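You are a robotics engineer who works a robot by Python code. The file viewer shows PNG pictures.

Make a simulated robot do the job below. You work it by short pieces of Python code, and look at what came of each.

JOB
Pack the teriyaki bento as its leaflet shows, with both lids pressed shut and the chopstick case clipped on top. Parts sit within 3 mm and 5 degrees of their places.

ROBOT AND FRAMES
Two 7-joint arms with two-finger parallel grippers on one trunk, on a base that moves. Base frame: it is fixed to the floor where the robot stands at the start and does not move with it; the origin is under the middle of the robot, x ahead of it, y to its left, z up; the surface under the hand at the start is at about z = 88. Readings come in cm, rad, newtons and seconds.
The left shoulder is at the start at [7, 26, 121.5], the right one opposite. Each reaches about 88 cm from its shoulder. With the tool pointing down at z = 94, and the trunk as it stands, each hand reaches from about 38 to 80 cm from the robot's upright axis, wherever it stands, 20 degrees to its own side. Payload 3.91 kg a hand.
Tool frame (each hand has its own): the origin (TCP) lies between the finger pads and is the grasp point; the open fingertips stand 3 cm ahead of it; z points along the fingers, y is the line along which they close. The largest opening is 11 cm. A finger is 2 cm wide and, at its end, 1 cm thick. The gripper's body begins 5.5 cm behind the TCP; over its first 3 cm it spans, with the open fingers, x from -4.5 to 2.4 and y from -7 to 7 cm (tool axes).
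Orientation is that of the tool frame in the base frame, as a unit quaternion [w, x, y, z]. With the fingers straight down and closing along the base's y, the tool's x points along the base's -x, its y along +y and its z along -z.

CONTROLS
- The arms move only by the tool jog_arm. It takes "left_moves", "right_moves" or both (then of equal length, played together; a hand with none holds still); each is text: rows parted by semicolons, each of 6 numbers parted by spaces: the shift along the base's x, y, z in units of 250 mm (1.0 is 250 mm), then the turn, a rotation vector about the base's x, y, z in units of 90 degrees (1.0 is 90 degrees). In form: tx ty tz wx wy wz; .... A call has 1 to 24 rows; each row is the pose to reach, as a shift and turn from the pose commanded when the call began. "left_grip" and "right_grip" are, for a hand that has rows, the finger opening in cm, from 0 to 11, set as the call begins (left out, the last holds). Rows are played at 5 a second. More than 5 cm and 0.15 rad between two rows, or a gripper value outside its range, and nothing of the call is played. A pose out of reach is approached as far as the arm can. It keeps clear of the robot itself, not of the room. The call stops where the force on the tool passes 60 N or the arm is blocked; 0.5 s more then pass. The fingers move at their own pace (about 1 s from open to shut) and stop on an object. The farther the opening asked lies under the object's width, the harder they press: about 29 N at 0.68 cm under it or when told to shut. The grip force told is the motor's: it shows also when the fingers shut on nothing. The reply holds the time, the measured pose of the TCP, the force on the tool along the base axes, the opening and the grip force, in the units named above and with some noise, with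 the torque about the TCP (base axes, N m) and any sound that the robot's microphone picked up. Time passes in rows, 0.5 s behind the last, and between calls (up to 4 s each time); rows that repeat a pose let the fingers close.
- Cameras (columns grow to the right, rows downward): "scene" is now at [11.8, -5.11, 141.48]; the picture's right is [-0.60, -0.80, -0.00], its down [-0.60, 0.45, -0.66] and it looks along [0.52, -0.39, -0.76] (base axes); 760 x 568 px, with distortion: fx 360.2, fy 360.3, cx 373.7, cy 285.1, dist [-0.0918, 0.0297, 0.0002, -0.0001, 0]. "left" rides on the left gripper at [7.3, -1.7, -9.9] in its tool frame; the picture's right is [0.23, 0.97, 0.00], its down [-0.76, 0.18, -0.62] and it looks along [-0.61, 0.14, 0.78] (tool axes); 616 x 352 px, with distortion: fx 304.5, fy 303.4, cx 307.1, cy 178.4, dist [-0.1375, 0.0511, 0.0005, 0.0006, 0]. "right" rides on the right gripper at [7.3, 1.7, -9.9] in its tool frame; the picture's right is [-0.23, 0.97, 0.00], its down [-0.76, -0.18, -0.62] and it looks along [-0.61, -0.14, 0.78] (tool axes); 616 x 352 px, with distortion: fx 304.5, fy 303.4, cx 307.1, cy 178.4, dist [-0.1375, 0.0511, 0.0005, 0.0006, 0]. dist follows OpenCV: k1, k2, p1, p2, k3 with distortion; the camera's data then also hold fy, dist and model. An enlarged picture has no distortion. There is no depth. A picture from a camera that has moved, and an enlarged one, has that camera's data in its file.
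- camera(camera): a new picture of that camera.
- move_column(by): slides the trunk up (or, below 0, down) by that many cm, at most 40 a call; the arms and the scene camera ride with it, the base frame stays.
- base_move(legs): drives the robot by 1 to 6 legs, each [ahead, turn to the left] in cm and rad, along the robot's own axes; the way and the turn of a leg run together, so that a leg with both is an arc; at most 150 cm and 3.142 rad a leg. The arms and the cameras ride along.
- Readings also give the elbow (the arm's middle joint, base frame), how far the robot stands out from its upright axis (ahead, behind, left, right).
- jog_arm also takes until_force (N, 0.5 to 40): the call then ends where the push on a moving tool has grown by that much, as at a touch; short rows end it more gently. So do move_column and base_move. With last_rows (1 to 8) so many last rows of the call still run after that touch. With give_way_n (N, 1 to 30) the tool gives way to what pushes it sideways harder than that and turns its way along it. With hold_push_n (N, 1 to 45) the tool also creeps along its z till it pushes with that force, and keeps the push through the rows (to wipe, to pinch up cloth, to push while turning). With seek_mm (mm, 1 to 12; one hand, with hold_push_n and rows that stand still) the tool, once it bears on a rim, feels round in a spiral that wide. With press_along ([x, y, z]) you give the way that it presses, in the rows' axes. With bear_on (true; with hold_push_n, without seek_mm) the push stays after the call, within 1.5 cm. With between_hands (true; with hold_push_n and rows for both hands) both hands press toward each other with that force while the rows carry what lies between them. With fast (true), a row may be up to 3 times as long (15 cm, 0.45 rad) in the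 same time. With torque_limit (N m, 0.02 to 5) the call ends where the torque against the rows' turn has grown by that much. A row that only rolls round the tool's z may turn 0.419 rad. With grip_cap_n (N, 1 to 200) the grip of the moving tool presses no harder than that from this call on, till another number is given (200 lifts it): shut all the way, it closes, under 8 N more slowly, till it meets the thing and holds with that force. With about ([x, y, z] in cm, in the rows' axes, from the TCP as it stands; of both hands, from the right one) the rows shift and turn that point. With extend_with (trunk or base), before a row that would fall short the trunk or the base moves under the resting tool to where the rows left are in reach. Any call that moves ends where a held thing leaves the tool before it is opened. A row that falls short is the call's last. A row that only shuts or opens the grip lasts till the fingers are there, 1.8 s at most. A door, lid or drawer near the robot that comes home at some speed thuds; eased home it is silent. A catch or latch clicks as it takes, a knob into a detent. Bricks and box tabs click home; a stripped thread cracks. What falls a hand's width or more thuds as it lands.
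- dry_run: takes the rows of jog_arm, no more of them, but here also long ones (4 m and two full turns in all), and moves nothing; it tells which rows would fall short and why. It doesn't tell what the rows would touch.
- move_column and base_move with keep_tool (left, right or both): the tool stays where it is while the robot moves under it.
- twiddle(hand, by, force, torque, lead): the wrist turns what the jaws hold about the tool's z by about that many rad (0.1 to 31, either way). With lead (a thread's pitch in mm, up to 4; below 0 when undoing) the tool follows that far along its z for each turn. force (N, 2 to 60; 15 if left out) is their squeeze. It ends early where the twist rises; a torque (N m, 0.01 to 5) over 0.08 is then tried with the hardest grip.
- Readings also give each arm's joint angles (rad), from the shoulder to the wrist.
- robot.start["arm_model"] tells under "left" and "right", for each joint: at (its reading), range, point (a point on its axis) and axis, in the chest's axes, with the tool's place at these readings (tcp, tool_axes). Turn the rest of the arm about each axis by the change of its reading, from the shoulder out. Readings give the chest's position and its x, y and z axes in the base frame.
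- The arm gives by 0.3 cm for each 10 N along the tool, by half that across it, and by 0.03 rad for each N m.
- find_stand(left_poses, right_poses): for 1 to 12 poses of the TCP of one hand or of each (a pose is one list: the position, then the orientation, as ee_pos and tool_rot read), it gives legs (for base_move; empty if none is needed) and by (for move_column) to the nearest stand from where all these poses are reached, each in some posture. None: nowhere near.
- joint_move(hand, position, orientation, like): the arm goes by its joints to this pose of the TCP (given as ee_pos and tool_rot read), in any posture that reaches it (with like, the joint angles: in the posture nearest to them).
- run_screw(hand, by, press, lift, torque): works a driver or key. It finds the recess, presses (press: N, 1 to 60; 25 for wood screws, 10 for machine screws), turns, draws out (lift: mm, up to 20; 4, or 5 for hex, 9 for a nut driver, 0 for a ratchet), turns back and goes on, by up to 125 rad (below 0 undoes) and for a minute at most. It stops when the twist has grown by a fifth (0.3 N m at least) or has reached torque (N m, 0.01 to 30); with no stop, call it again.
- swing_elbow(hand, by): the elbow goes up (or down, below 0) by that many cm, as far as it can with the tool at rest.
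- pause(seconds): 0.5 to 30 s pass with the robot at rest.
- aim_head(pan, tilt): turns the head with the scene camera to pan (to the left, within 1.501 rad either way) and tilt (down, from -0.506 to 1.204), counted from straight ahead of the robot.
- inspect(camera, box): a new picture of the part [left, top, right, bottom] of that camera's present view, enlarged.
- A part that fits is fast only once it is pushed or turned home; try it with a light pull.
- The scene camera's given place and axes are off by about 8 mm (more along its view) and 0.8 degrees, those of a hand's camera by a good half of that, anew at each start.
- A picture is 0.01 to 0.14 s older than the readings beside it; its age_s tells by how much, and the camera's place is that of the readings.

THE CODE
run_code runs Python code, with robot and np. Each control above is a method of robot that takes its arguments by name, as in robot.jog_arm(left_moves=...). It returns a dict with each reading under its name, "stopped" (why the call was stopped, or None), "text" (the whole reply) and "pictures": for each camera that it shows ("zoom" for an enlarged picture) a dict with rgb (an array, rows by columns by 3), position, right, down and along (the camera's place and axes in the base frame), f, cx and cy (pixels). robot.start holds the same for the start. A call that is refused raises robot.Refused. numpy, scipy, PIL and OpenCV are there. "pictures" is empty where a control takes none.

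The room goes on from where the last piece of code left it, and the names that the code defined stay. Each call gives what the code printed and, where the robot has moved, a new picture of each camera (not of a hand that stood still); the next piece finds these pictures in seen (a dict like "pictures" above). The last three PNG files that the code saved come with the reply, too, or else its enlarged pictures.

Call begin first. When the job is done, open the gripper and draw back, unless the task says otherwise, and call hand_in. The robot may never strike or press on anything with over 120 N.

Request:
begin()

```text
The code runs in /workdir/runs/start0.
t: 0.0
left_ee_pos: [31.48, -2.48, 113.76]
left_tool_rot: [0.0, 0.0, 1.0, 0.0]
left_contact_force: [0.5, 0.4, 0.6]
left_torque: [-0.03, 0.01, 0.04]
left_grip_width: 11.01
left_grasp_force: 0.0
left_joint angles: [2.395, -0.047, -1.719, 2.11, -0.935, 0.593, -2.419]
left_elbow: [32.82, 21.01, 148.71]
right_ee_pos: [34.65, -48.56, 115.58]
right_tool_rot: [0.0, 0.0, 1.0, 0.0]
right_contact_force: [-0.4, -0.4, -0.6]
right_torque: [-0.01, 0.02, 0.02]
right_grip_width: 10.98
right_grasp_force: 0.1
right_joint angles: [-0.049, 2.208, 0.215, 2.149, -1.299, 0.6, 2.32]
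right_elbow: [11.21, -55.86, 144.43]
trunk travel left (down, up): [-72.5, 21.5]
robot x, y, heading: [-0.29, 0.08, -0.003]
stands out: [40.8, 28.4, 32.3, 64.5]
chest position: [0.03, -0.03, 121.6]
chest axes: [[1.0, 0.0, -0.0001], [0.0, 1.0, 0.0002], [0.0001, -0.0002, 1.0]]
head pan, tilt: [-0.642, 0.857]
at 0 s; pictures: scene, right, left
```

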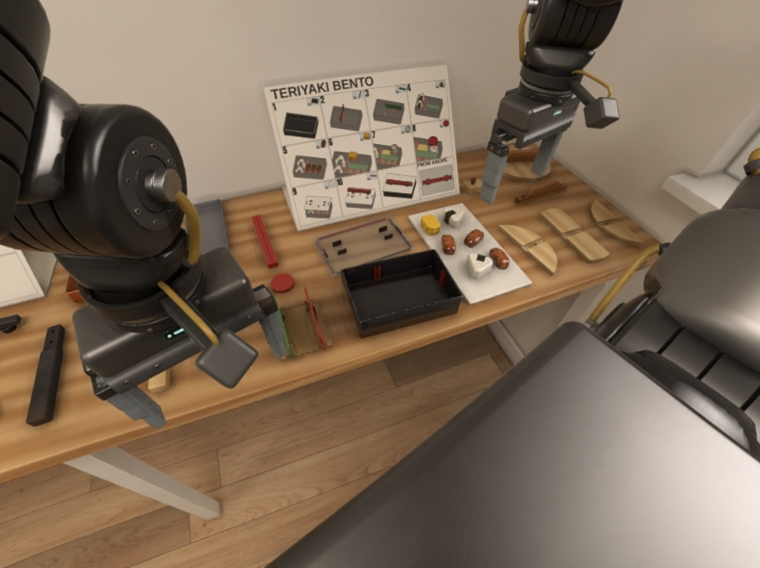

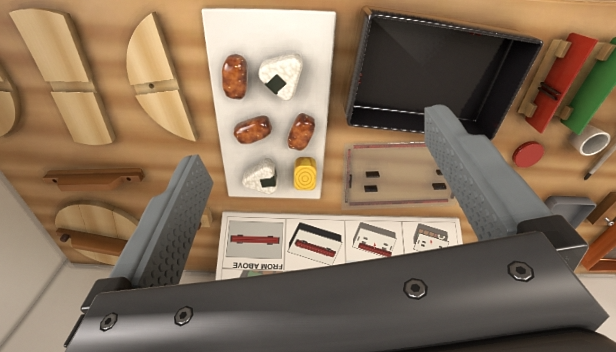

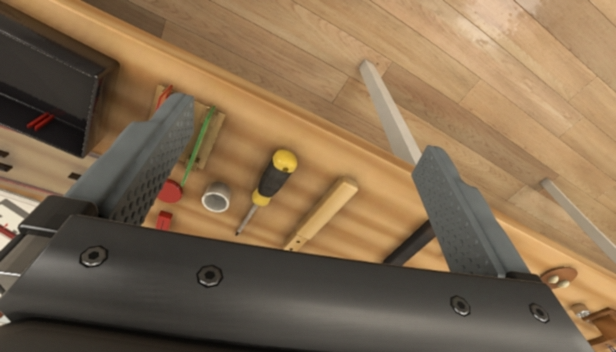

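```python
from PIL import Image
import cv2
print(robot.start.keys())
print({k:(v if k!='rgb' else v.shape) for k,v in robot.start['pictures']['scene'].items()})
r=robot.inspect(camera='scene',box=[255,55,475,235])
print(r['text'])
print({k:(v if k!='rgb' else v.shape) for k,v in r['pictures']['zoom'].items()})
```

```text
dict_keys(['stopped', 'text', 't', 'left_ee_pos', 'left_tool_rot', 'left_contact_force', 'left_torque', 'left_grip_width', 'left_grasp_force', 'left_joint angles', 'left_elbow', 'right_ee_pos', 'right_tool_rot', 'right_contact_force', 'right_torque', 'right_grip_width', 'right_grasp_force', 'right_joint angles', 'right_elbow', 'trunk travel left (down, up)', 'robot x, y, heading', 'stands out', 'chest position', 'chest axes', 'head pan, tilt', 'pictures', 'arm_model'])
{'position': array([ 11.8 ,  -5.11, 141.48]), 'right': array([-5.992e-01, -8.006e-01, -1.000e-04]), 'down': array([-0.6048,  0.4528, -0.6552]), 'along': array([ 0.5246, -0.3925, -0.7555]), 'f': 360.2, 'cx': 373.7, 'cy': 285.1, 'fy': 360.3, 'dist': array([-0.0918,  0.0297,  0.0002, -0.0001,  0.    ]), 'model': 'radial', 'age_s': 0.106, 'rgb': (568, 760, 3)}
2.99 times; it has an f, cx and cy of its own
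{'position': array([ 11.8 ,  -5.11, 141.48]), 'right': array([-5.992e-01, -8.006e-01, -1.000e-04]), 'down': array([-0.6048,  0.4528, -0.6552]), 'along': array([ 0.5246, -0.3925, -0.7555]), 'f': 1077.3, 'cx': 407.2, 'cy': 718.3, 'age_s': 0.106, 'rgb': (568, 760, 3)}
at 0 s; pictures: 002_zoom.png
```

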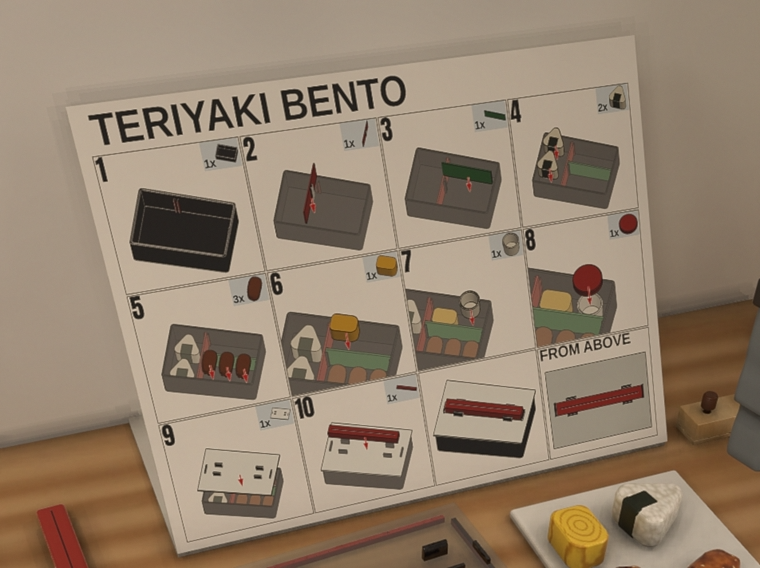

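```python
def save(p,name):
    Image.fromarray(p['rgb'] if isinstance(p,dict) else p).save(name)
for i,b in enumerate([[275,85,375,160],[355,75,455,150],[280,135,380,210]]):
    r=robot.inspect(camera='scene',box=b); 
    print(r['text'])
```

```text
7.07 times; it has an f, cx and cy of its own
7.06 times; it has an f, cx and cy of its own
7.30 times; it has an f, cx and cy of its own
at 0 s; pictures: 003_zoom.png, 004_zoom.png, 005_zoom.png
```

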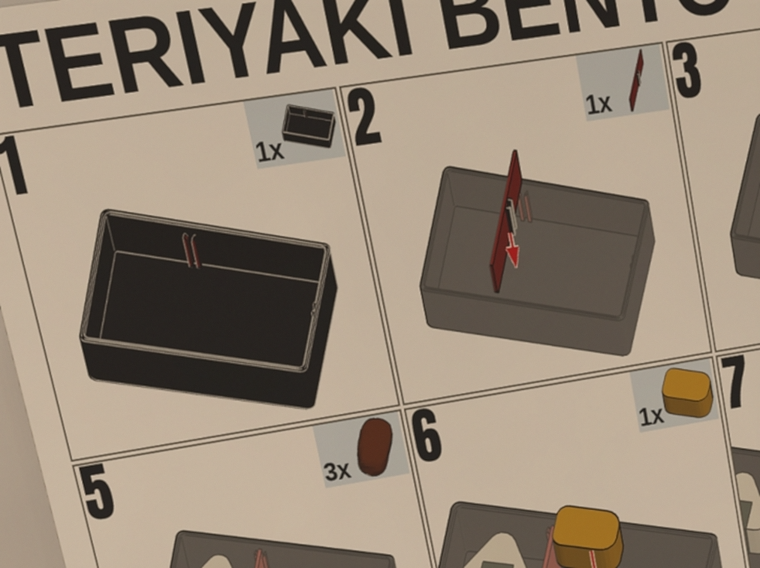

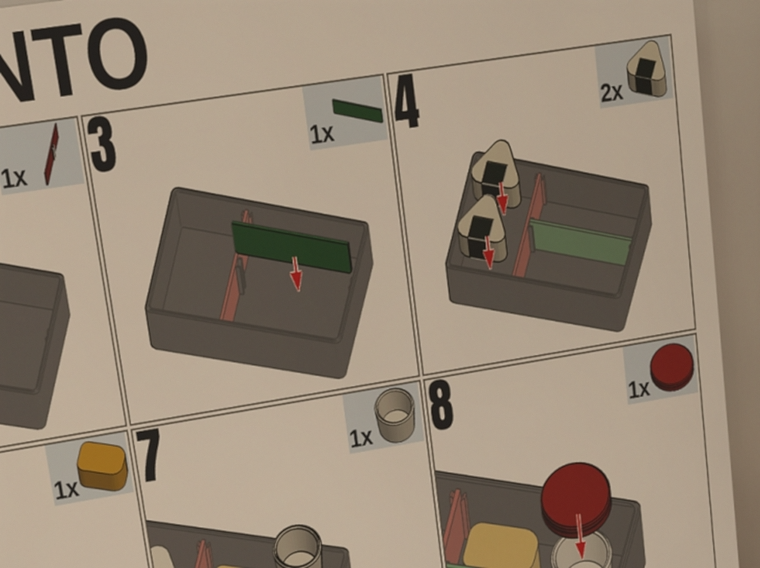

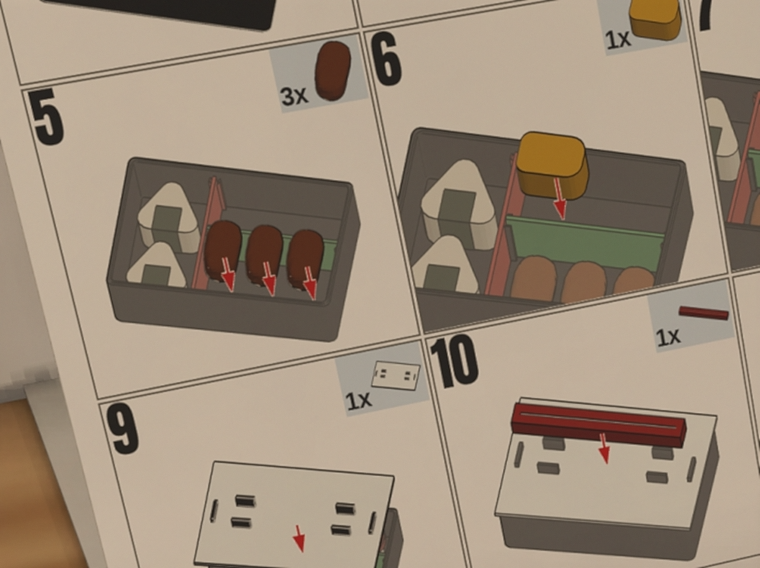

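```python
for i,b in enumerate([[360,125,460,200],[240,195,420,330],[320,195,540,345]]):
    r=robot.inspect(camera='scene',box=b); 
    print(r['text'])
```

```text
7.26 times; it has an f, cx and cy of its own
4.14 times; it has an f, cx and cy of its own
3.38 times; it has an f, cx and cy of its own
at 0 s; pictures: 006_zoom.png, 007_zoom.png, 008_zoom.png
```

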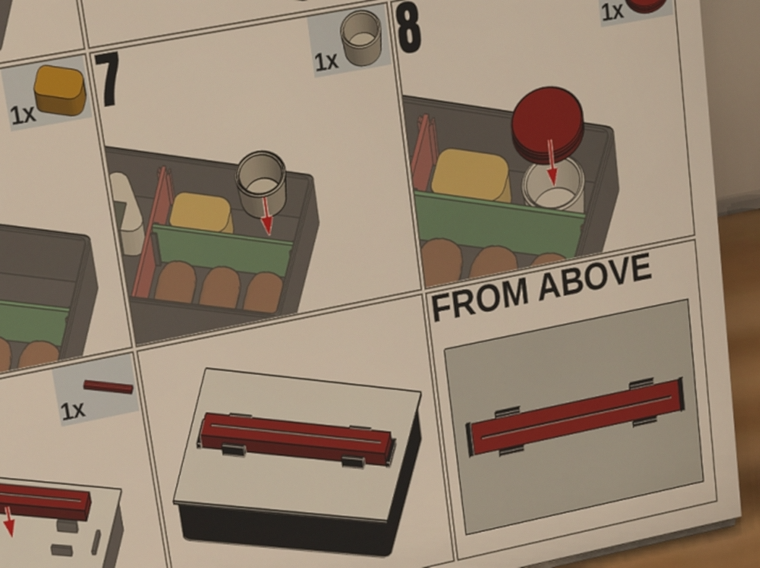

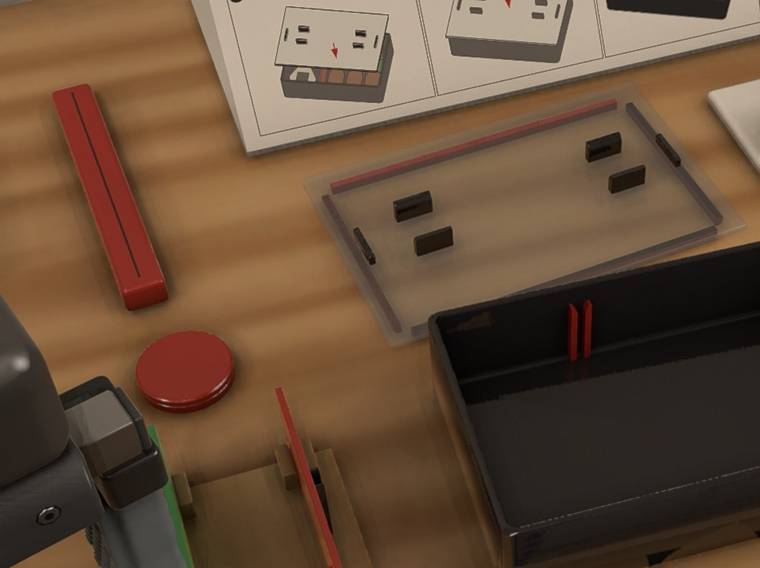

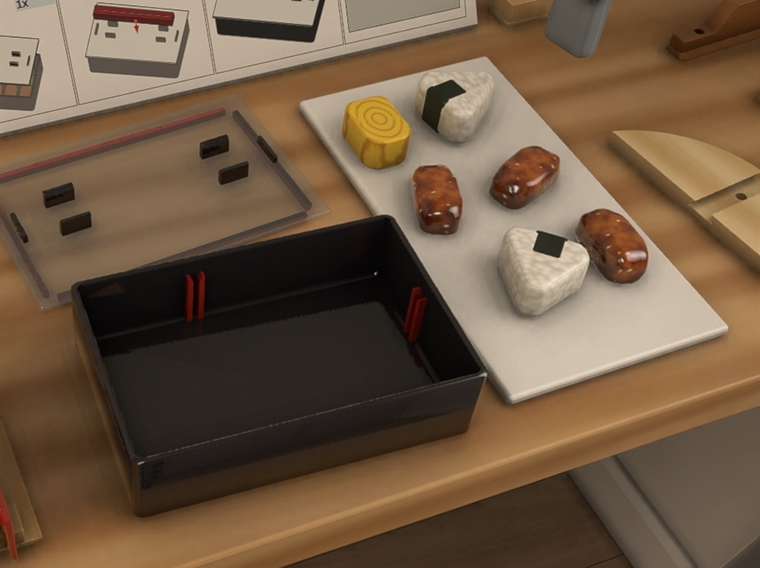

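```python
from scipy.spatial.transform import Rotation as Rot
np.set_printoptions(precision=3,suppress=True,linewidth=160)
def Kof(p):
    K=np.array([[p['f'],0,p['cx']],[0,p.get('fy',p['f']),p['cy']],[0,0,1.]])
    d=np.array(p.get('dist',np.zeros(5)),float)
    return K,d
def Rof(p): 
    R=np.array([p['right'],p['down'],p['along']]).T
    u,s,vt=np.linalg.svd(R); return u@vt
def ray(p,uv):
    K,d=Kof(p)
    n=cv2.undistortPointsIter(np.array(uv,float).reshape(-1,1,2),K,d,None,None,(cv2.TERM_CRITERIA_COUNT|cv2.TERM_CRITERIA_EPS,50,1e-9)).reshape(-1,2)
    v=np.c_[n,np.ones(len(n))]@Rof(p).T
    return v/np.linalg.norm(v,axis=1)[:,None]
def onz(p,uv,z):
    v=ray(p,uv); o=np.array(p['position'])
    t=(z-o[2])/v[:,2]
    return (o+v*t[:,None]).squeeze()
def proj(p,X):
    K,d=Kof(p); X=np.array(X,float).reshape(-1,3)
    c=(X-np.array(p['position']))@Rof(p)
    uv,_=cv2.projectPoints(c,np.zeros(3),np.zeros(3),K,d)
    return uv.reshape(-1,2).squeeze()
def tri(obs):
    A=np.zeros((3,3));b=np.zeros(3)
    for p,uv in obs:
        v=ray(p,uv)[0];o=np.array(p['position']);M=np.eye(3)-np.outer(v,v);A+=M;b+=M@o
    X=np.linalg.solve(A,b)
    return X,[np.round(proj(p,X)-np.array(uv),1) for p,uv in obs]
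S=robot.start['pictures']
for n,uv in dict(boxFL=(361,338),boxFR=(459,313),tabL=(0,481),tabR=(660,258),tabback=(230,197),redcap=(283,283),case0=(257,217),case1=(273,265),lidBL=(316,238),lidBR=(391,218),lidFR=(412,247),lidFL=(335,274),leafL=(297,231),leafR=(459,194),plate1=(408,215),plate2=(463,203),plate3=(532,282),plate4=(470,304)).items():
    print(n,onz(S['scene'],uv,88))
print(robot.start['arm_model'])
for k in ['left','right']: print({kk:(v if kk!='rgb' else v.shape) for kk,v in S[k].items()})
```

```text
boxFL [ 40.476 -23.794  88.   ]
boxFR [ 33.999 -41.442  88.   ]
tabL [51.25  30.857 88.   ]
tabR [ 17.201 -88.605  88.   ]
tabback [ 94.831 -21.346  88.   ]
redcap [ 60.177 -18.801  88.   ]
case0 [ 82.85  -23.488  88.   ]
case1 [ 65.928 -19.435  88.   ]
lidBL [ 67.744 -30.927  88.   ]
lidBR [ 63.225 -48.677  88.   ]
lidFR [ 52.711 -46.097  88.   ]
lidFL [ 56.001 -28.411  88.   ]
leafL [ 72.44  -28.685  88.   ]
leafR [ 60.525 -68.773  88.   ]
plate1 [ 61.7   -52.632  88.   ]
plate2 [ 57.239 -66.788  88.   ]
plate3 [ 30.482 -58.929  88.   ]
plate4 [ 34.228 -44.646  88.   ]
{'left': {'at': [2.39494, -0.04643, -1.71985, 2.11098, -0.93462, 0.59394, -2.41885], 'range': [[-1.15192, 2.96706], [-0.40143, 2.56563], [-2.56563, 2.56563], [0.03491, 2.51327], [-1.46608, 1.46608], [-2.00713, 2.00713], [-3.00197, 3.00197]], 'point': [[6.99, 18.81, 0.0], [6.99, 26.04, 0.0], [14.69, 25.52, 8.33], [32.9, 21.23, 27.33], [28.28, 0.42, 17.65], [31.54, -2.44, 11.22], [31.54, -2.44, 5.72]], 'axis': [[0.0, -1.0, 0.0002], [-0.7341, 0.0002, 0.6791], [-0.6783, 0.0462, -0.7333], [0.7306, 0.1483, -0.6665], [-0.6219, 0.5476, -0.5599], [0.6608, 0.7505, 0.0], [-0.0002, 0.0001, 1.0]], 'slides': [False, False, False, False, False, False, False], 'tcp': [31.54, -2.45, -7.78], 'tool_axes': [[-1.0, -0.0009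, -0.0002], [-0.0009, 1.0, -0.0001], [0.0002, -0.0001, -1.0]]}, 'right': {'at': [-0.04939, 2.20871, 0.21468, 2.1478, -1.29852, 0.60074, 2.32024], 'range': [[-1.15192, 2.96706], [-0.40143, 2.56563], [-2.56563, 2.56563], [0.03491, 2.51327], [-1.46608, 1.46608], [-2.00713, 2.00713], [-3.00197, 3.00197]], 'point': [[6.99, -18.75, 0.01], [6.99, -25.99, 0.01], [7.32, -35.1, 6.77], [11.15, -55.99, 22.91], [31.66, -45.22, 19.52], [34.65, -48.43, 13.13], [34.65, -48.43, 7.63]], 'axis': [[0.0, -1.0, 0.0002], [-0.9988, 0.0, 0.0492], [0.0293, -0.8032, 0.595], [-0.1741, 0.582, 0.7943], [0.5615, -0.6039, 0.5656], [0.7323, 0.681, 0.0001], [0.0003, -0.0002, -1.0]], 'slides': [False, False, False, False, False, False, False], 'tcp': [34.65, -48.44, -5.87], 'tool_axes': [[-1.0, 0.0004, -0.0003], [0.0004, 1.0, -0.0002], [0.0003, -0.0002, -1.0]]}}
{'position': array([ 24.33,  -4.11, 123.65]), 'right': array([-0.228,  0.974,  0.001]), 'down': array([0.76 , 0.177, 0.625]), 'along': array([ 0.608,  0.143, -0.781]), 'f': 304.5, 'cx': 307.1, 'cy': 178.4, 'fy': 303.4, 'dist': array([-0.138,  0.051,  0.001,  0.001,  0.   ]), 'model': 'radial', 'age_s': 0.123, 'rgb': (352, 616, 3)}
{'position': array([ 27.37, -46.79, 125.43]), 'right': array([ 0.228,  0.974, -0.001]), 'down': array([ 0.761, -0.178,  0.624]), 'along': array([ 0.607, -0.143, -0.782]), 'f': 304.5, 'cx': 307.1, 'cy': 178.4, 'fy': 303.4, 'dist': array([-0.138,  0.051,  0.001,  0.001,  0.   ]), 'model': 'radial', 'age_s': 0.111, 'rgb': (352, 616, 3)}
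at 0 s; pictures: none, as the robot has not moved
```

```python
import time
last=dict(robot.start)
def upd(r):
    for k,v in r.items():
        if k not in('pictures',): last[k]=v
    return r
def q2R(q): return Rot.from_quat([q[1],q[2],q[3],q[0]]).as_matrix()
def R2q(R):
    q=Rot.from_matrix(R).as_quat(); return [float(q[3]),float(q[0]),float(q[1]),float(q[2])]
R0=q2R([0,0,1,0])
def Rz(d): return Rot.from_euler('z',d,degrees=True).as_matrix()
def Ry(d): return Rot.from_euler('y',d,degrees=True).as_matrix()
def Rx(d): return Rot.from_euler('x',d,degrees=True).as_matrix()
def down(yaw,pitch=0,roll=0): return Rz(yaw)@Ry(pitch)@Rx(roll)@R0
def pose(h): return np.array(last[h+'_ee_pos'],float),q2R(last[h+'_tool_rot'])
def ypr(R): return Rot.from_matrix(R@R0.T).as_euler('ZYX',degrees=True)
def st(h='right'):
    p,R=pose(h)
    print(h,'t',last['t'],'p',p,'ypr',ypr(R),'F',last[h+'_contact_force'],'T',last[h+'_torque'],'w',last[h+'_grip_width'],'gf',last[h+'_grasp_force'],'stop',last.get('stopped'))
def fmt(rows): return '; '.join(' '.join('%.5f'%x for x in r) for r in rows)
def mkrows(dp,rv,step=4.0,astep=0.13,nmin=1):
    n=max(nmin,int(np.ceil(np.linalg.norm(dp)/step)),int(np.ceil(np.linalg.norm(rv)/astep)))
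    return [np.r_[dp*(i/n)/25,rv*(i/n)/(np.pi/2)] for i in range(1,n+1)]
for i in range(5):
    r=upd(robot.pause(seconds=0.5)); st('right'); print(r['right_tool_rot'],r['robot x, y, heading'],r['chest position'])
print(r['text'])
```

```text
right t 0.5 p [ 34.65 -48.56 115.58] ypr [0. 0. 0.] F [0.4, -0.1, 0.5] T [-0.01, 0.01, -0.01] w 10.98 gf 0.1 stop None
[0.0, 0.0, 1.0, 0.0] [-0.29, 0.08, -0.003] [0.03, -0.03, 121.6]
right t 1.0 p [ 34.65 -48.56 115.58] ypr [0. 0. 0.] F [0.5, 0.0, -0.7] T [-0.02, -0.01, 0.0] w 10.98 gf 0.1 stop None
[0.0, 0.0, 1.0, 0.0] [-0.29, 0.08, -0.003] [0.03, -0.03, 121.6]
right t 1.5 p [ 34.65 -48.56 115.58] ypr [0. 0. 0.] F [0.2, -0.6, 0.4] T [0.03, -0.03, 0.0] w 10.98 gf 0.1 stop None
[0.0, 0.0, 1.0, 0.0] [-0.29, 0.08, -0.003] [0.03, -0.03, 121.6]
right t 2.0 p [ 34.65 -48.56 115.58] ypr [0. 0. 0.] F [-0.5, 0.4, -0.2] T [-0.01, -0.03, 0.03] w 10.98 gf 0.2 stop None
[0.0, 0.0, 1.0, 0.0] [-0.29, 0.08, -0.003] [0.03, -0.03, 121.6]
right t 2.5 p [ 34.65 -48.56 115.58] ypr [0. 0. 0.] F [0.3, -0.3, -1.1] T [-0.01, 0.02, -0.04] w 10.98 gf 0.1 stop None
[0.0, 0.0, 1.0, 0.0] [-0.29, 0.08, -0.003] [0.03, -0.03, 121.6]
t: 2.5
left_ee_pos: [31.48, -2.48, 113.76]
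left_tool_rot: [0.0, -0.001, 1.0, 0.0]
left_contact_force: [1.0, 0.2, -0.1]
left_mean force: [-0.08, -0.14, -0.28]
left_torque: [-0.01, 0.0, 0.02]
left_grip_width: 11.01
left_grasp_force: 0.0
left_joint angles: [2.395, -0.047, -1.719, 2.11, -0.935, 0.593, -2.419]
left_elbow: [32.82, 21.01, 148.71]
right_ee_pos: [34.65, -48.56, 115.58]
right_tool_rot: [0.0, 0.0, 1.0, 0.0]
right_contact_force: [0.3, -0.3, -1.1]
right_mean force: [0.01, 0.21, -0.1]
right_torque: [-0.01, 0.02, -0.04]
right_grip_width: 10.98
right_grasp_force: 0.1
right_joint angles: [-0.049, 2.208, 0.215, 2.149, -1.299, 0.6, 2.32]
right_elbow: [11.21, -55.86, 144.43]
trunk travel left (down, up): [-72.5, 21.5]
robot x, y, heading: [-0.29, 0.08, -0.003]
stands out: [40.8, 28.4, 32.3, 64.5]
chest position: [0.03, -0.03, 121.6]
chest axes: [[1.0, 0.0, -0.0001], [0.0, 1.0, 0.0002], [0.0001, -0.0002, 1.0]]
head pan, tilt: [-0.642, 0.857]
at 3 s; pictures: scene
```

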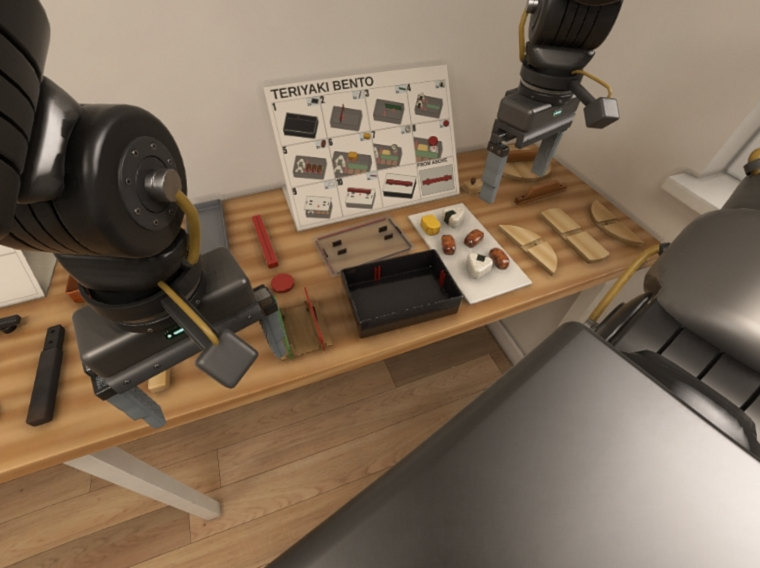

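```python
def goto(h,p=None,R=None,step=4.0,astep=0.13,grip=None,nmin=1,hold=0,quiet=False,**kw):
    p0,Rc=pose(h)
    dp=np.zeros(3) if p is None else np.array(p,float)-p0
    rv=np.zeros(3) if R is None else Rot.from_matrix(R@Rc.T).as_rotvec()
    rows=mkrows(dp,rv,step,astep,nmin)
    if len(rows)+hold>24:
        Rm=Rot.from_rotvec(rv/2).as_matrix()@Rc
        r=goto(h,p0+dp/2,Rm,step,astep,grip,quiet=True,**kw)
        if r['stopped']: st(h); return r
        return goto(h,p0+dp,Rot.from_rotvec(rv).as_matrix()@Rc,step,astep,None,hold=hold,quiet=quiet,**kw)
    rows=rows+[rows[-1]]*hold
    a={h+'_moves':fmt(rows)}
    if grip is not None: a[h+'_grip']=grip
    r=upd(robot.jog_arm(**a,**kw))
    if not quiet: st(h)
    ex=[l for l in r['text'].split('\n') if not any(l.startswith(s) for s in ('t:','left_','right_','trunk travel','robot x','stands out','chest ','head pan'))]
    if ex: print('  >>',ex)
    return r
def dry(h,p,R):
    p0,Rc=pose(h)
    rv=Rot.from_matrix(R@Rc.T).as_rotvec()
    r=robot.dry_run(**{h+'_moves':fmt([np.r_[(np.array(p)-p0)/25,rv/(np.pi/2)]])})
    return r['text']
r=goto('left',[36,26,116])
print(r['pictures'].keys())
for p,y in [((44,-34,92),-20),((44,-34,92),70),((44,-34,92),-110),((74,-21,90),-15),((57,-62,91),-20),((48,-15,92),-15),((60,-38,91),-15)]:
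    print(p,y,dry('right',p,down(y)))
```

```text
left t 4.9 p [ 35.83  24.97 116.01] ypr [0.115 0.    0.   ] F [0.2, -0.1, -0.1] T [0.02, -0.01, 0.02] w 11.01 gf 0.1 stop None
  >> ['left hand out of reach, approached as far as the arm can: row 8 (row 8: joint 5, 7 at its end (1 is at the shoulder); short by 1.0 cm and 0.0 rad)', "left joints allow a turn about the tool's z of: [0.0, -5.934]"]
dict_keys([])
(44, -34, 92) -20 right hand would fall short: row 1 (row 1: joint 1, 7 at its end (1 is at the shoulder); short by 4.9 cm and 0.07 rad; another posture of the arm reaches the last pose; with extend_with the robot looks for a place from which the rows are in reach)
(44, -34, 92) 70 every row is in reach
(44, -34, 92) -110 right hand would fall short: row 1 (row 1: joint 5, 7 at its end (1 is at the shoulder); short by 21.7 cm and 1.414 rad; another posture of the arm reaches the last pose; with extend_with the robot looks for a place from which the rows are in reach)
(74, -21, 90) -15 right hand would fall short: row 1 (row 1: joint 1, 2 at its end (1 is at the shoulder); short by 22.3 cm and 0.105 rad; another posture of the arm reaches the last pose; with extend_with the robot looks for a place from which the rows are in reach)
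(57, -62, 91) -20 right hand would fall short: row 1 (row 1: joint 1 at its end (1 is at the shoulder); short by 1.5 cm and 0.017 rad; another posture of the arm reaches the last pose; with extend_with the robot looks for a place from which the rows are in reach)
(48, -15, 92) -15 right hand would fall short: row 1 (row 1: joint 7 at its end (1 is at the shoulder); short by 24.3 cm and 0.14 rad; another posture of the arm reaches the last pose; with extend_with the robot looks for a place from which the rows are in reach)
(60, -38, 91) -15 right hand would fall short: row 1 (row 1: joint 1, 2 at its end (1 is at the shoulder); short by 3.2 cm and 0.017 rad; another posture of the arm reaches the last pose; with extend_with the robot looks for a place from which the rows are in reach)
at 5 s; pictures: scene, left
```

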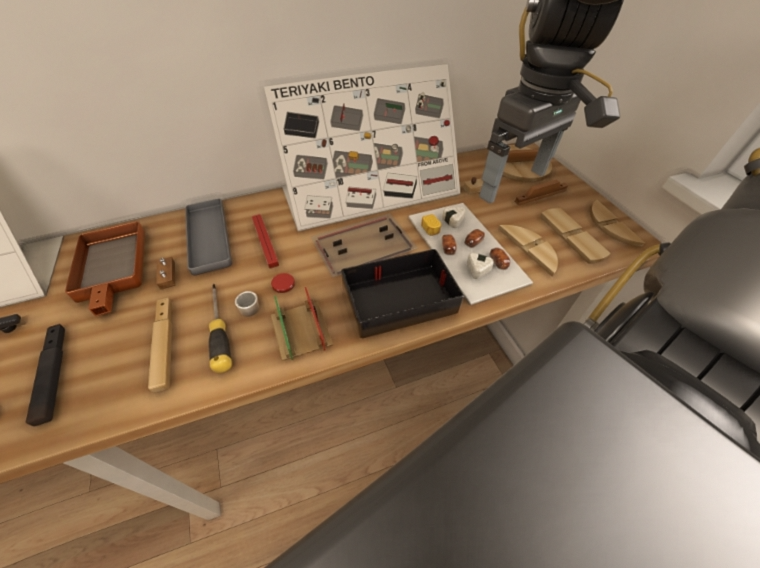

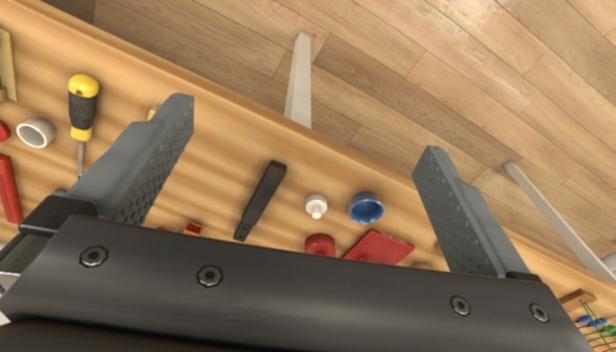

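```python
from scipy.optimize import least_squares
AM=robot.start['arm_model']
def rod(a,t):
    K=np.array([[0,-a[2],a[1]],[a[2],0,-a[0]],[-a[1],a[0],0]]); return np.eye(3)+np.sin(t)*K+(1-np.cos(t))*K@K
AMn={h:dict(at=np.array(AM[h]['at']),rng=np.array(AM[h]['range']),pt=np.array(AM[h]['point']),ax=np.array(AM[h]['axis'])/np.linalg.norm(AM[h]['axis'],axis=1)[:,None],tcp=np.array(AM[h]['tcp']),R=np.array(AM[h]['tool_axes']).T) for h in AM}
def fk(h,q):
    m=AMn[h];R=np.eye(3);t=np.zeros(3);pts=[];axs=[]
    for i in range(7):
        pts.append(R@m['pt'][i]+t);axs.append(R@m['ax'][i])
        Ri=rod(m['ax'][i],q[i]-m['at'][i]);ti=m['pt'][i]-Ri@m['pt'][i]
        t=R@ti+t;R=R@Ri
    return R@m['tcp']+t,R@m['R'],np.array(pts),np.array(axs)
def ik(h,p,R,q0,w=0.02):
    m=AMn[h];lo,hi=m['rng'].T;mid=(lo+hi)/2;half=(hi-lo)/2
    def f(q):
        pp,RR,_,_=fk(h,q)
        return np.r_[(pp-p),30*Rot.from_matrix(RR@R.T).as_rotvec(),w*10*((q-mid)/half)**3]
    s=least_squares(f,np.clip(q0,lo+1e-3,hi-1e-3),bounds=(lo,hi),max_nfev=60)
    return s.x,np.linalg.norm(s.fun[:6]),np.minimum(s.x-lo,hi-s.x).min()
rng=np.random.default_rng(0)
def iks(h,p,R,n=12):
    m=AMn[h];out=[]
    for i in range(n):
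        q,e,mg=ik(h,p,R,rng.uniform(*m['rng'].T))
        if e<0.1 and not any(np.abs(q-o[0]).max()<0.1 for o in out): out.append((q,e,mg))
    return sorted(out,key=lambda o:-o[2])
ch=np.array(last['chest position'])
print(fk('left',np.array(last['left_joint angles']))[0]+ch,last['left_ee_pos'])
t0=time.time()
for p,y in [((44,-34,92),-20),((44,-34,92),70),((44,-34,92),160),((44,-34,92),-110),((74,-21,90),-15),((57,-62,91),-20),((48,-15,92),-15)]:
    print(p,y)
    for q,e,mg in iks('right',np.array(p)-ch,down(y)): print('   ',q,round(mg,2),fk('right',q)[2][3]+ch)
print(time.time()-t0)
```

```text
[ 35.723  25.01  115.928] [35.83, 24.97, 116.01]
(44, -34, 92) -20
    [ 1.978 -0.32   2.334  2.112  0.849  0.042 -2.877] 0.08 [ 41.433 -16.3   133.935]
(44, -34, 92) 70
    [ 1.861  0.852 -2.131  2.098 -1.184 -0.001  1.541] 0.28 [ 33.188 -52.826 127.512]
    [ 2.004 -0.295  2.382  2.115  0.796  0.047  1.828] 0.11 [ 41.318 -17.108 134.822]
    [-1.061  2.438  0.603  2.112 -0.856  0.041  1.582] 0.09 [ 34.376 -49.207 133.806]
(44, -34, 92) 160
    [ 1.862  0.852 -2.133  2.098 -1.183 -0.001 -0.03 ] 0.28 [ 33.182 -52.828 127.529]
    [ 2.002 -0.298  2.377  2.114  0.801  0.046  0.257] 0.1 [ 41.333 -17.036 134.736]
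    [-1.06   2.438  0.601  2.112 -0.855  0.041  0.011] 0.09 [ 34.375 -49.197 133.828]
(44, -34, 92) -110
    [ 1.863  0.851 -2.134  2.097 -1.182 -0.001 -1.601] 0.28 [ 33.189 -52.815 127.551]
    [ 2.001 -0.298  2.376  2.114  0.802  0.046 -1.313] 0.1 [ 41.336 -17.021 134.718]
    [-1.06   2.439  0.6    2.112 -0.854  0.041 -1.56 ] 0.09 [ 34.382 -49.179 133.846]
(74, -21, 90) -15
    [ 1.202 -0.044 -0.003  0.414 -0.271 -1.619  0.575] 0.36 [ 43.333 -24.391 110.656]
(57, -62, 91) -20
    [ 1.654  0.458  2.148  0.695  1.207  0.511 -2.448] 0.26 [ 39.771 -45.137 122.445]
    [ 1.658  0.782 -2.207  0.665 -1.241  0.484  1.865] 0.22 [ 35.609 -50.969 122.055]
    [ 0.812  0.481  0.406  1.056  0.016 -1.971 -0.285] 0.04 [ 32.848 -44.688 100.788]
    [ 1.174  0.709  0.251  0.296 -1.458 -1.556  1.062] 0.01 [ 34.131 -51.305 113.255]
(48, -15, 92) -15
    [ 1.864  0.299 -2.15   1.921 -1.02   0.105 -2.883] 0.12 [ 42.785 -34.764 130.449]
8.723361730575562
at 5 s; pictures: none, as the robot has not moved
```

```python
qg=np.array([1.86,0.85,-2.13,2.1,-1.18,0,0])
T=[((44,-34,92),160),((38,-39,91),160),((38,-39,105),160),((44,-34,110),160),((41,-27,92),160),((74,-21,89.5),165),((74,-21,98),165),((57,-62,91),160),((38,-54,91),160),((48,-15,92),160),((58,-10,91),160),((60,-38,90),160)]
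for ah in (6,9):
  for dz in (-5,0,5,10):
    c=ch+[ah,0,dz];o=[]
    for p,y in T:
        q,e,mg=ik('right',np.array(p)-c,down(y),qg); o.append('%.2f'%mg if e<0.1 else 'X%.1f'%e)
    print(ah,dz,o)
p=seen['scene']
print(onz(p,(215,517),0),onz(p,(520,362),0))
```

```text
6 -5 ['0.14', '0.00', '0.00', '0.15', '0.00', '0.31', '0.19', '0.16', 'X1.7', '0.32', '0.38', '0.28']
6 0 ['0.19', '0.06', 'X0.5', '0.16', '0.04', '0.31', '0.27', '0.22', '0.02', '0.37', '0.38', '0.30']
6 5 ['0.26', '0.15', 'X0.5', '0.13', '0.12', '0.34', '0.31', '0.27', '0.18', '0.38', '0.38', '0.33']
6 10 ['0.32', '0.26', '0.00', '0.13', '0.23', '0.17', '0.32', '0.33', '0.33', '0.37', '0.37', '0.36']
9 -5 ['0.03', 'X2.1', 'X2.0', '0.11', 'X2.3', '0.32', '0.30', '0.13', 'X3.9', '0.21', '0.39', '0.27']
9 0 ['0.08', 'X0.6', 'X2.8', '0.04', 'X1.1', '0.32', '0.31', '0.20', '0.33', '0.26', '0.39', '0.30']
9 5 ['0.16', '0.06', 'X2.7', '0.01', '0.02', '0.33', '0.32', '0.27', '0.40', '0.33', '0.38', '0.32']
9 10 ['0.26', '0.18', 'X1.9', '0.01', '0.14', '0.33', '0.32', '0.33', '0.37', '0.37', '0.38', '0.36']
[58.21  28.409  0.   ] [  34.676 -103.597    0.   ]
at 5 s; pictures: none, as the robot has not moved
```

```python
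r=upd(robot.move_column(by=5)); st()
ch=np.array(last['chest position']);print(ch)
p=np.array([42,-42,118.]);R=down(110)
q,e,mg=ik('right',p-ch,R,qg);print(q,e,mg)
try:
    r=upd(robot.joint_move(hand='right',position=p.tolist(),orientation=R2q(R),like=q.tolist())); print(r['text'])
except robot.Refused as ex: print('refused',ex)
```

```text
right t 6.1 p [ 34.57 -48.39 120.54] ypr [0. 0. 0.] F [-0.1, -0.7, 0.6] T [0.02, 0.0, 0.03] w 10.98 gf 0.0 stop None
[  0.14  -0.   126.53]
[ 2.599  0.937 -2.396  2.066 -1.383  0.511  0.586] 0.0023536139355285267 0.08324499161710142
t: 12.2
left_ee_pos: [35.85, 24.96, 120.98]
left_tool_rot: [0.0, 0.0, 1.0, 0.0]
left_contact_force: [-0.3, 0.3, 0.0]
left_torque: [-0.03, 0.0, 0.04]
left_grip_width: 11.01
left_grasp_force: 0.1
left_joint angles: [2.279, 0.733, -1.609, 2.405, -1.461, 0.675, -3.012]
left_elbow: [30.04, 48.84, 145.96]
right_ee_pos: [42.04, -41.97, 118.11]
right_tool_rot: [0.0, 0.82, -0.572, -0.001]
right_contact_force: [-0.2, 0.0, -0.3]
right_torque: [-0.01, -0.04, -0.01]
right_grip_width: 10.98
right_grasp_force: 0.1
right_joint angles: [2.608, 0.929, -2.414, 2.059, -1.368, 0.517, 0.581]
right_elbow: [21.26, -55.05, 146.33]
trunk travel left (down, up): [-77.5, 16.5]
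robot x, y, heading: [-0.29, 0.08, -0.003]
stands out: [49.0, 28.4, 55.7, 63.3]
chest position: [-0.07, 0.03, 126.54]
chest axes: [[1.0, 0.0, 0.0], [0.0, 1.0, -0.0001], [0.0, 0.0001, 1.0]]
head pan, tilt: [-0.642, 0.857]
at 12 s; pictures: scene, right, left
```

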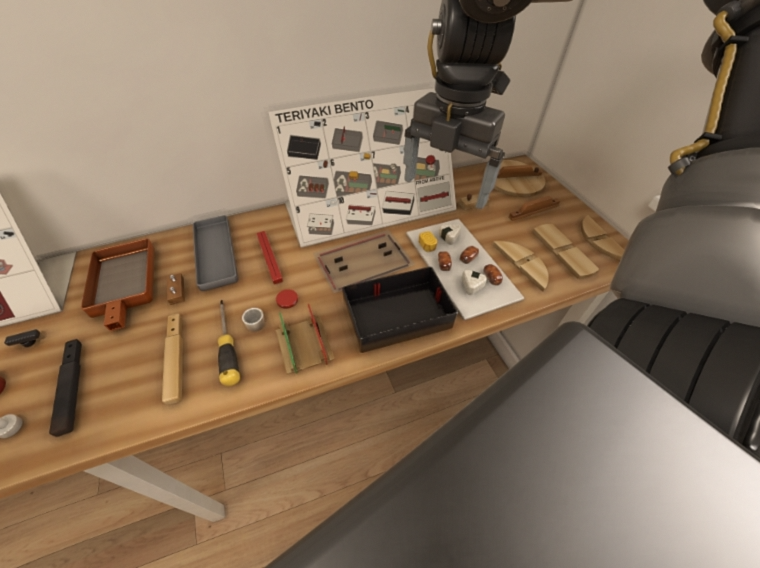

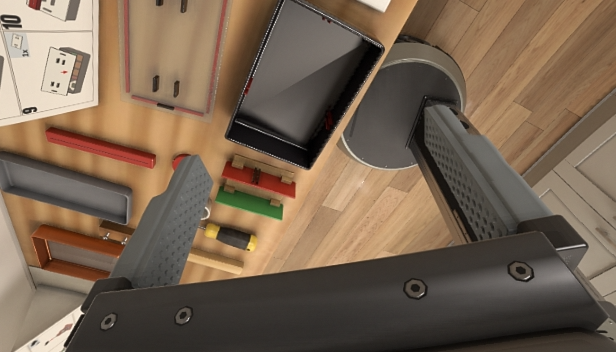

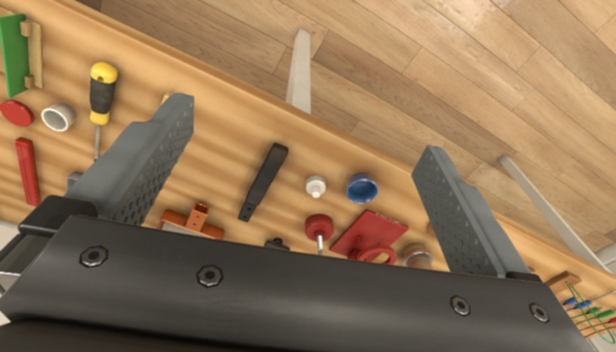

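```python
import pickle
# nominal hand-eye from start
def handeye(h):
    p=S[h];pe=np.array(robot.start[h+'_ee_pos']);Re=q2R(robot.start[h+'_tool_rot'])
    return Re.T@(np.array(p['position'])-pe),Re.T@Rof(p)
HE={h:handeye(h) for h in('left','right')}
print(HE)
def aimpose(h,X,yaw,pitch,dist,uv=(315,110),roll=0):
    R=down(yaw,pitch,roll);t,Rc=HE[h]
    v=np.array([(uv[0]-307.1)/304.5,(uv[1]-178.4)/303.4,1]);v/=np.linalg.norm(v)
    cam=np.array(X)-dist*(R@Rc@v)
    return cam-R@t,R
PIC={}
def snap(name,h='right',box=None):
    if box is None:
        r=robot.camera(camera=h);p=r['pictures'][h]
    else:
        r=robot.inspect(camera=h,box=[int(round(b)) for b in box]);p=r['pictures']['zoom']
    p=dict(p);p['cam']=h
    if h!='scene': p['tcp']=pose(h)
    PIC[name]=p;return p
for yaw,pitch in [(160,25),(70,0),(70,25),(160,0),(250,0),(250,20),(20,0),(205,10)]:
    p,R=aimpose('right',(44,-34,90),yaw,pitch,30)
    q,e,mg=ik('right',p-ch,R,np.array(last['right_joint angles']));print(yaw,pitch,p,q,round(e,2),round(mg,2))
```

```text
{'left': (array([ 7.15, -1.63, -9.89]), array([[ 0.228, -0.76 , -0.608],
       [ 0.974,  0.177,  0.143],
       [-0.001, -0.625,  0.781]])), 'right': (array([ 7.28,  1.77, -9.85]), array([[-0.228, -0.761, -0.607],
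       [ 0.974, -0.178, -0.143],
       [ 0.001, -0.624,  0.782]]))}
160 25 [ 41.819 -33.74  107.909] [ 2.408  0.637 -2.566  2.513 -0.982 -0.303  0.37 ] 0.86 0.0
70 0 [ 41.603 -39.119 107.134] [ 2.242  0.993 -2.246  2.193 -1.295  0.23   1.46 ] 0.0 0.17
70 25 [ 44.26  -31.819 107.909] [ 2.219  0.36  -2.417  2.067 -1.246  0.397  1.753] 0.0 0.15
160 0 [ 49.119 -36.397 107.134] [ 2.145  0.803 -2.229  1.924 -1.228  0.287 -0.181] 0.0 0.24
250 0 [ 46.397 -28.881 107.134] [ 2.129  0.686 -2.16   2.094 -1.176  0.262 -1.46 ] 0.0 0.29
250 20 [ 44.277 -34.707 108.027] [ 2.021  1.159 -1.917  2.153 -1.183  0.26  -1.748] 0.0 0.28
20 0 [ 38.538 -35.454 107.134] [ 2.24   0.95  -2.208  2.36  -1.26   0.212  2.543] 0.0 0.15
205 10 [ 46.541 -33.369 107.852] [ 2.135  0.917 -2.098  2.172 -1.202  0.117 -0.79 ] 0.0 0.26
at 12 s; pictures: none, as the robot has not moved
```

```python
def he_now(p):
    pe,Re=p['tcp'];return Re.T@(np.array(p['position'])-pe), Rot.from_matrix(HE['right'][1].T@Re.T@Rof(p)).as_rotvec()*57.3
ims=[]
for i,(yaw,pitch) in enumerate([(70,0),(70,25),(20,0),(115,5),(160,0),(205,10),(250,0),(250,20)]):
    p,R=aimpose('right',(44,-34,90),yaw,pitch,30)
    goto('right',p,R,hold=2)
    P=snap('s%d'%i);print(he_now(P))
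    snap('s%dz'%i,box=[190,10,440,215])
    ims.append(P['rgb'])
save(np.vstack([np.hstack(ims[0:2]),np.hstack(ims[2:4])]),'a.png')
save(np.vstack([np.hstack(ims[4:6]),np.hstack(ims[6:8])]),'b.png')
```

```text
right t 14.0 p [ 41.54 -39.21 107.05] ypr [69.797  0.216  0.291] F [0.4, 0.1, 0.5] T [0.05, 0.0, 0.01] w 10.98 gf 0.1 stop None
  >> ["right joints allow a turn about the tool's z of: [1.396, -4.363]"]
(array([ 7.315,  1.73 , -9.774]), array([ 0.044, -0.029, -0.107]))
right t 15.7 p [ 44.39 -31.72 107.79] ypr [70.186 24.739 -0.263] F [0.3, 0.1, -0.4] T [0.01, 0.01, -0.03] w 10.98 gf 0.1 stop None
  >> ["right joints allow a turn about the tool's z of: [1.222, -4.712]"]
(array([ 7.356,  1.569, -9.831]), array([0.167, 0.066, 0.058]))
right t 18.2 p [ 38.51 -35.52 107.32] ypr [19.924  0.319  0.172] F [0.2, 0.1, 0.0] T [0.01, -0.04, 0.01] w 10.98 gf 0.0 stop None
  >> ["right joints allow a turn about the tool's z of: [0.349, -5.411]"]
(array([ 7.437,  1.759, -9.774]), array([-0.062,  0.058,  0.021]))
right t 21.2 p [ 45.27 -37.91 107.5 ] ypr [115.094   4.775  -0.183] F [0.9, 0.1, 0.4] T [-0.02, 0.01, 0.01] w 10.98 gf 0.0 stop None
  >> ["right joints allow a turn about the tool's z of: [2.269, -3.665]"]
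(array([ 7.277,  1.691, -9.794]), array([ 0.07 ,  0.18 , -0.004]))
right t 23.1 p [ 49.08 -36.29 107.05] ypr [159.718  -0.04   -0.226] F [0.0, -0.4, -1.0] T [0.03, 0.01, 0.0] w 10.98 gf 0.0 stop None
  >> ["right joints allow a turn about the tool's z of: [3.142, -2.793]"]
(array([ 7.293,  1.742, -9.762]), array([ 0.079, -0.03 , -0.138]))
right t 25.0 p [ 46.57 -33.47 107.78] ypr [-154.927   10.001    0.463] F [-0.3, 0.0, -0.5] T [0.0, 0.0, 0.01] w 10.98 gf 0.0 stop None
  >> ["right joints allow a turn about the tool's z of: [3.665, -2.094]"]
(array([ 7.23 ,  1.687, -9.78 ]), array([ 0.058,  0.056, -0.043]))
right t 27.1 p [ 46.34 -28.82 107.19] ypr [-109.95     0.066   -0.094] F [0.2, -0.1, -0.3] T [0.0, 0.01, -0.01] w 10.98 gf 0.1 stop None
  >> ["right joints allow a turn about the tool's z of: [4.363, -1.571]"]
(array([ 7.248,  1.751, -9.795]), array([ 0.117,  0.058, -0.094]))
right t 28.6 p [ 44.09 -34.59 108.14] ypr [-109.867   20.067   -0.126] F [-1.3, -0.3, 0.2] T [0.02, -0.03, -0.05] w 10.98 gf 0.0 stop None
  >> ["right joints allow a turn about the tool's z of: [4.712, -1.222]"]
(array([ 7.237,  1.696, -9.827]), array([0.102, 0.236, 0.07 ]))
at 29 s; pictures: scene, right, a.png, b.png
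```

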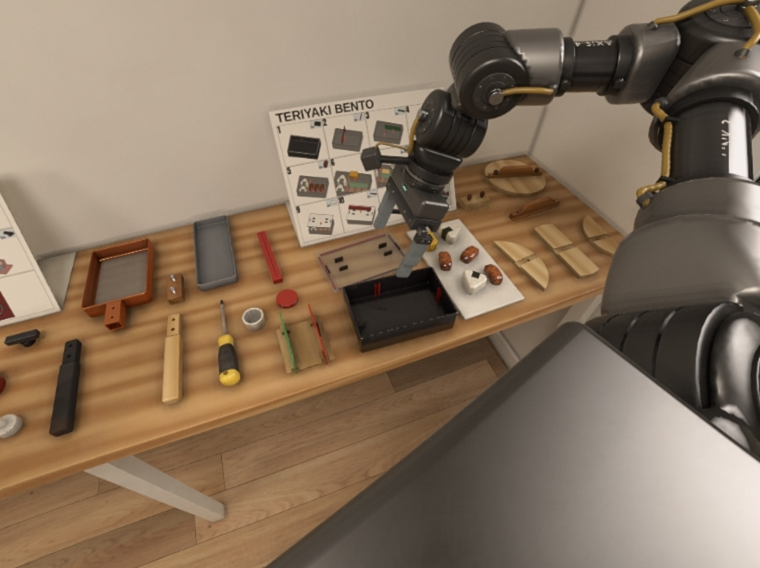

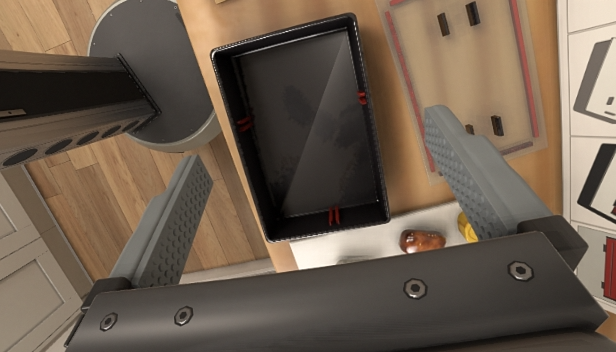

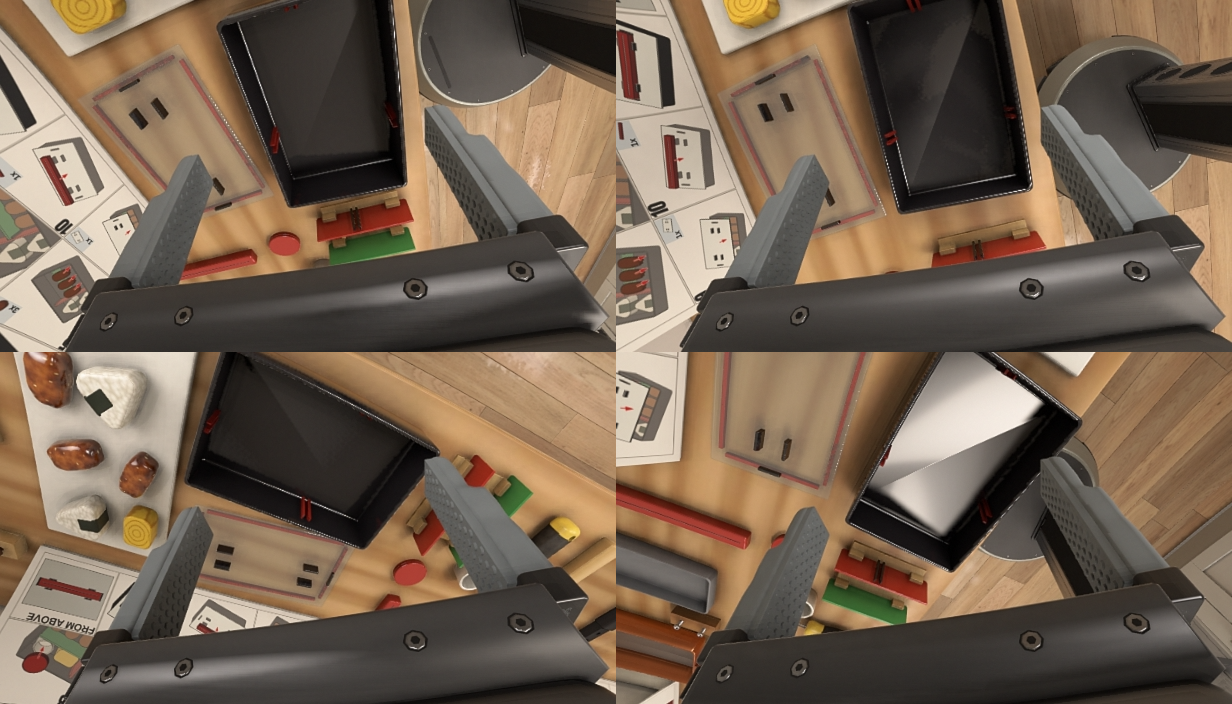

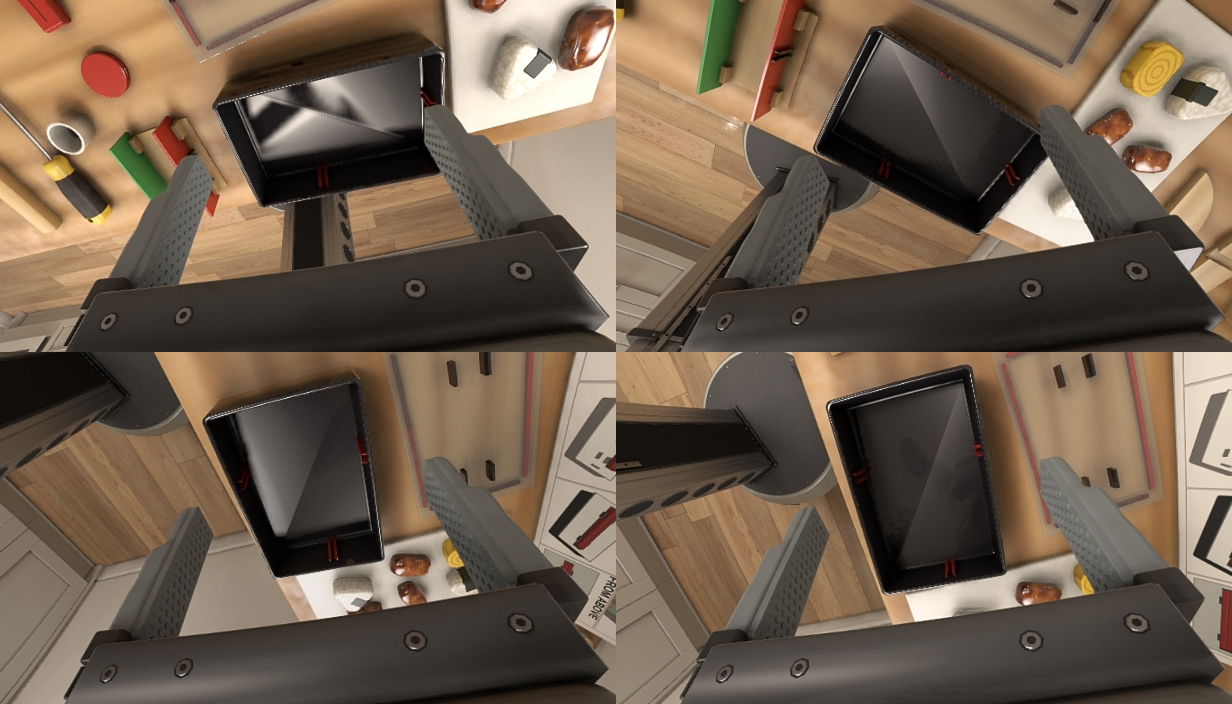

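```python
def check(p,R,h='right'):
    q,e,mg=ik(h,np.array(p)-np.array(last['chest position']),R,np.array(last[h+'_joint angles']));return e,mg
ims=[]
for i,(yaw,pitch) in enumerate([(250,0),(205,10),(160,10),(115,0),(70,0),(70,20)]):
    p,R=aimpose('right',(52,-14,90),yaw,pitch,26)
    print(p,check(p,R))
    goto('right',p,R,hold=2,quiet=True)
    P=snap('r%d'%i)
    snap('r%dz'%i,box=[190,10,440,215])
    ims.append(P['rgb'])
save(np.vstack([np.hstack(ims[0:2]),np.hstack(ims[2:4]),np.hstack(ims[4:6])]),'a.png')
save(PIC['r4z'],'b.png')
```

```text
[ 53.524 -10.395 103.537] (np.float64(0.0007864048296698095), np.float64(0.3801341284318338))
  >> ["right joints allow a turn about the tool's z of: [4.363, -1.745]"]
[ 53.443 -13.547 104.01 ] (np.float64(0.0005488342404727927), np.float64(0.39433514142395776))
  >> ["right joints allow a turn about the tool's z of: [3.491, -2.618]"]
[ 53.341 -14.7   104.01 ] (np.float64(0.0006574637904895684), np.float64(0.35764066301352626))
  >> ["right joints allow a turn about the tool's z of: [2.618, -3.316]"]
[ 53.472 -17.627 103.537] (np.float64(0.0006605284423327475), np.float64(0.3605475944639587))
  >> ["right joints allow a turn about the tool's z of: [2.094, -4.014]"]
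[ 50.476 -17.605 103.537] (np.float64(0.0006190120140339323), np.float64(0.35930100889182603))
  >> ["right joints allow a turn about the tool's z of: [1.222, -4.887]"]
[ 52.14  -13.033 104.057] (np.float64(0.001857102139730121), np.float64(0.257804576338708))
  >> ["right joints allow a turn about the tool's z of: [1.222, -4.887]"]
at 40 s; pictures: scene, right, a.png, b.png
```

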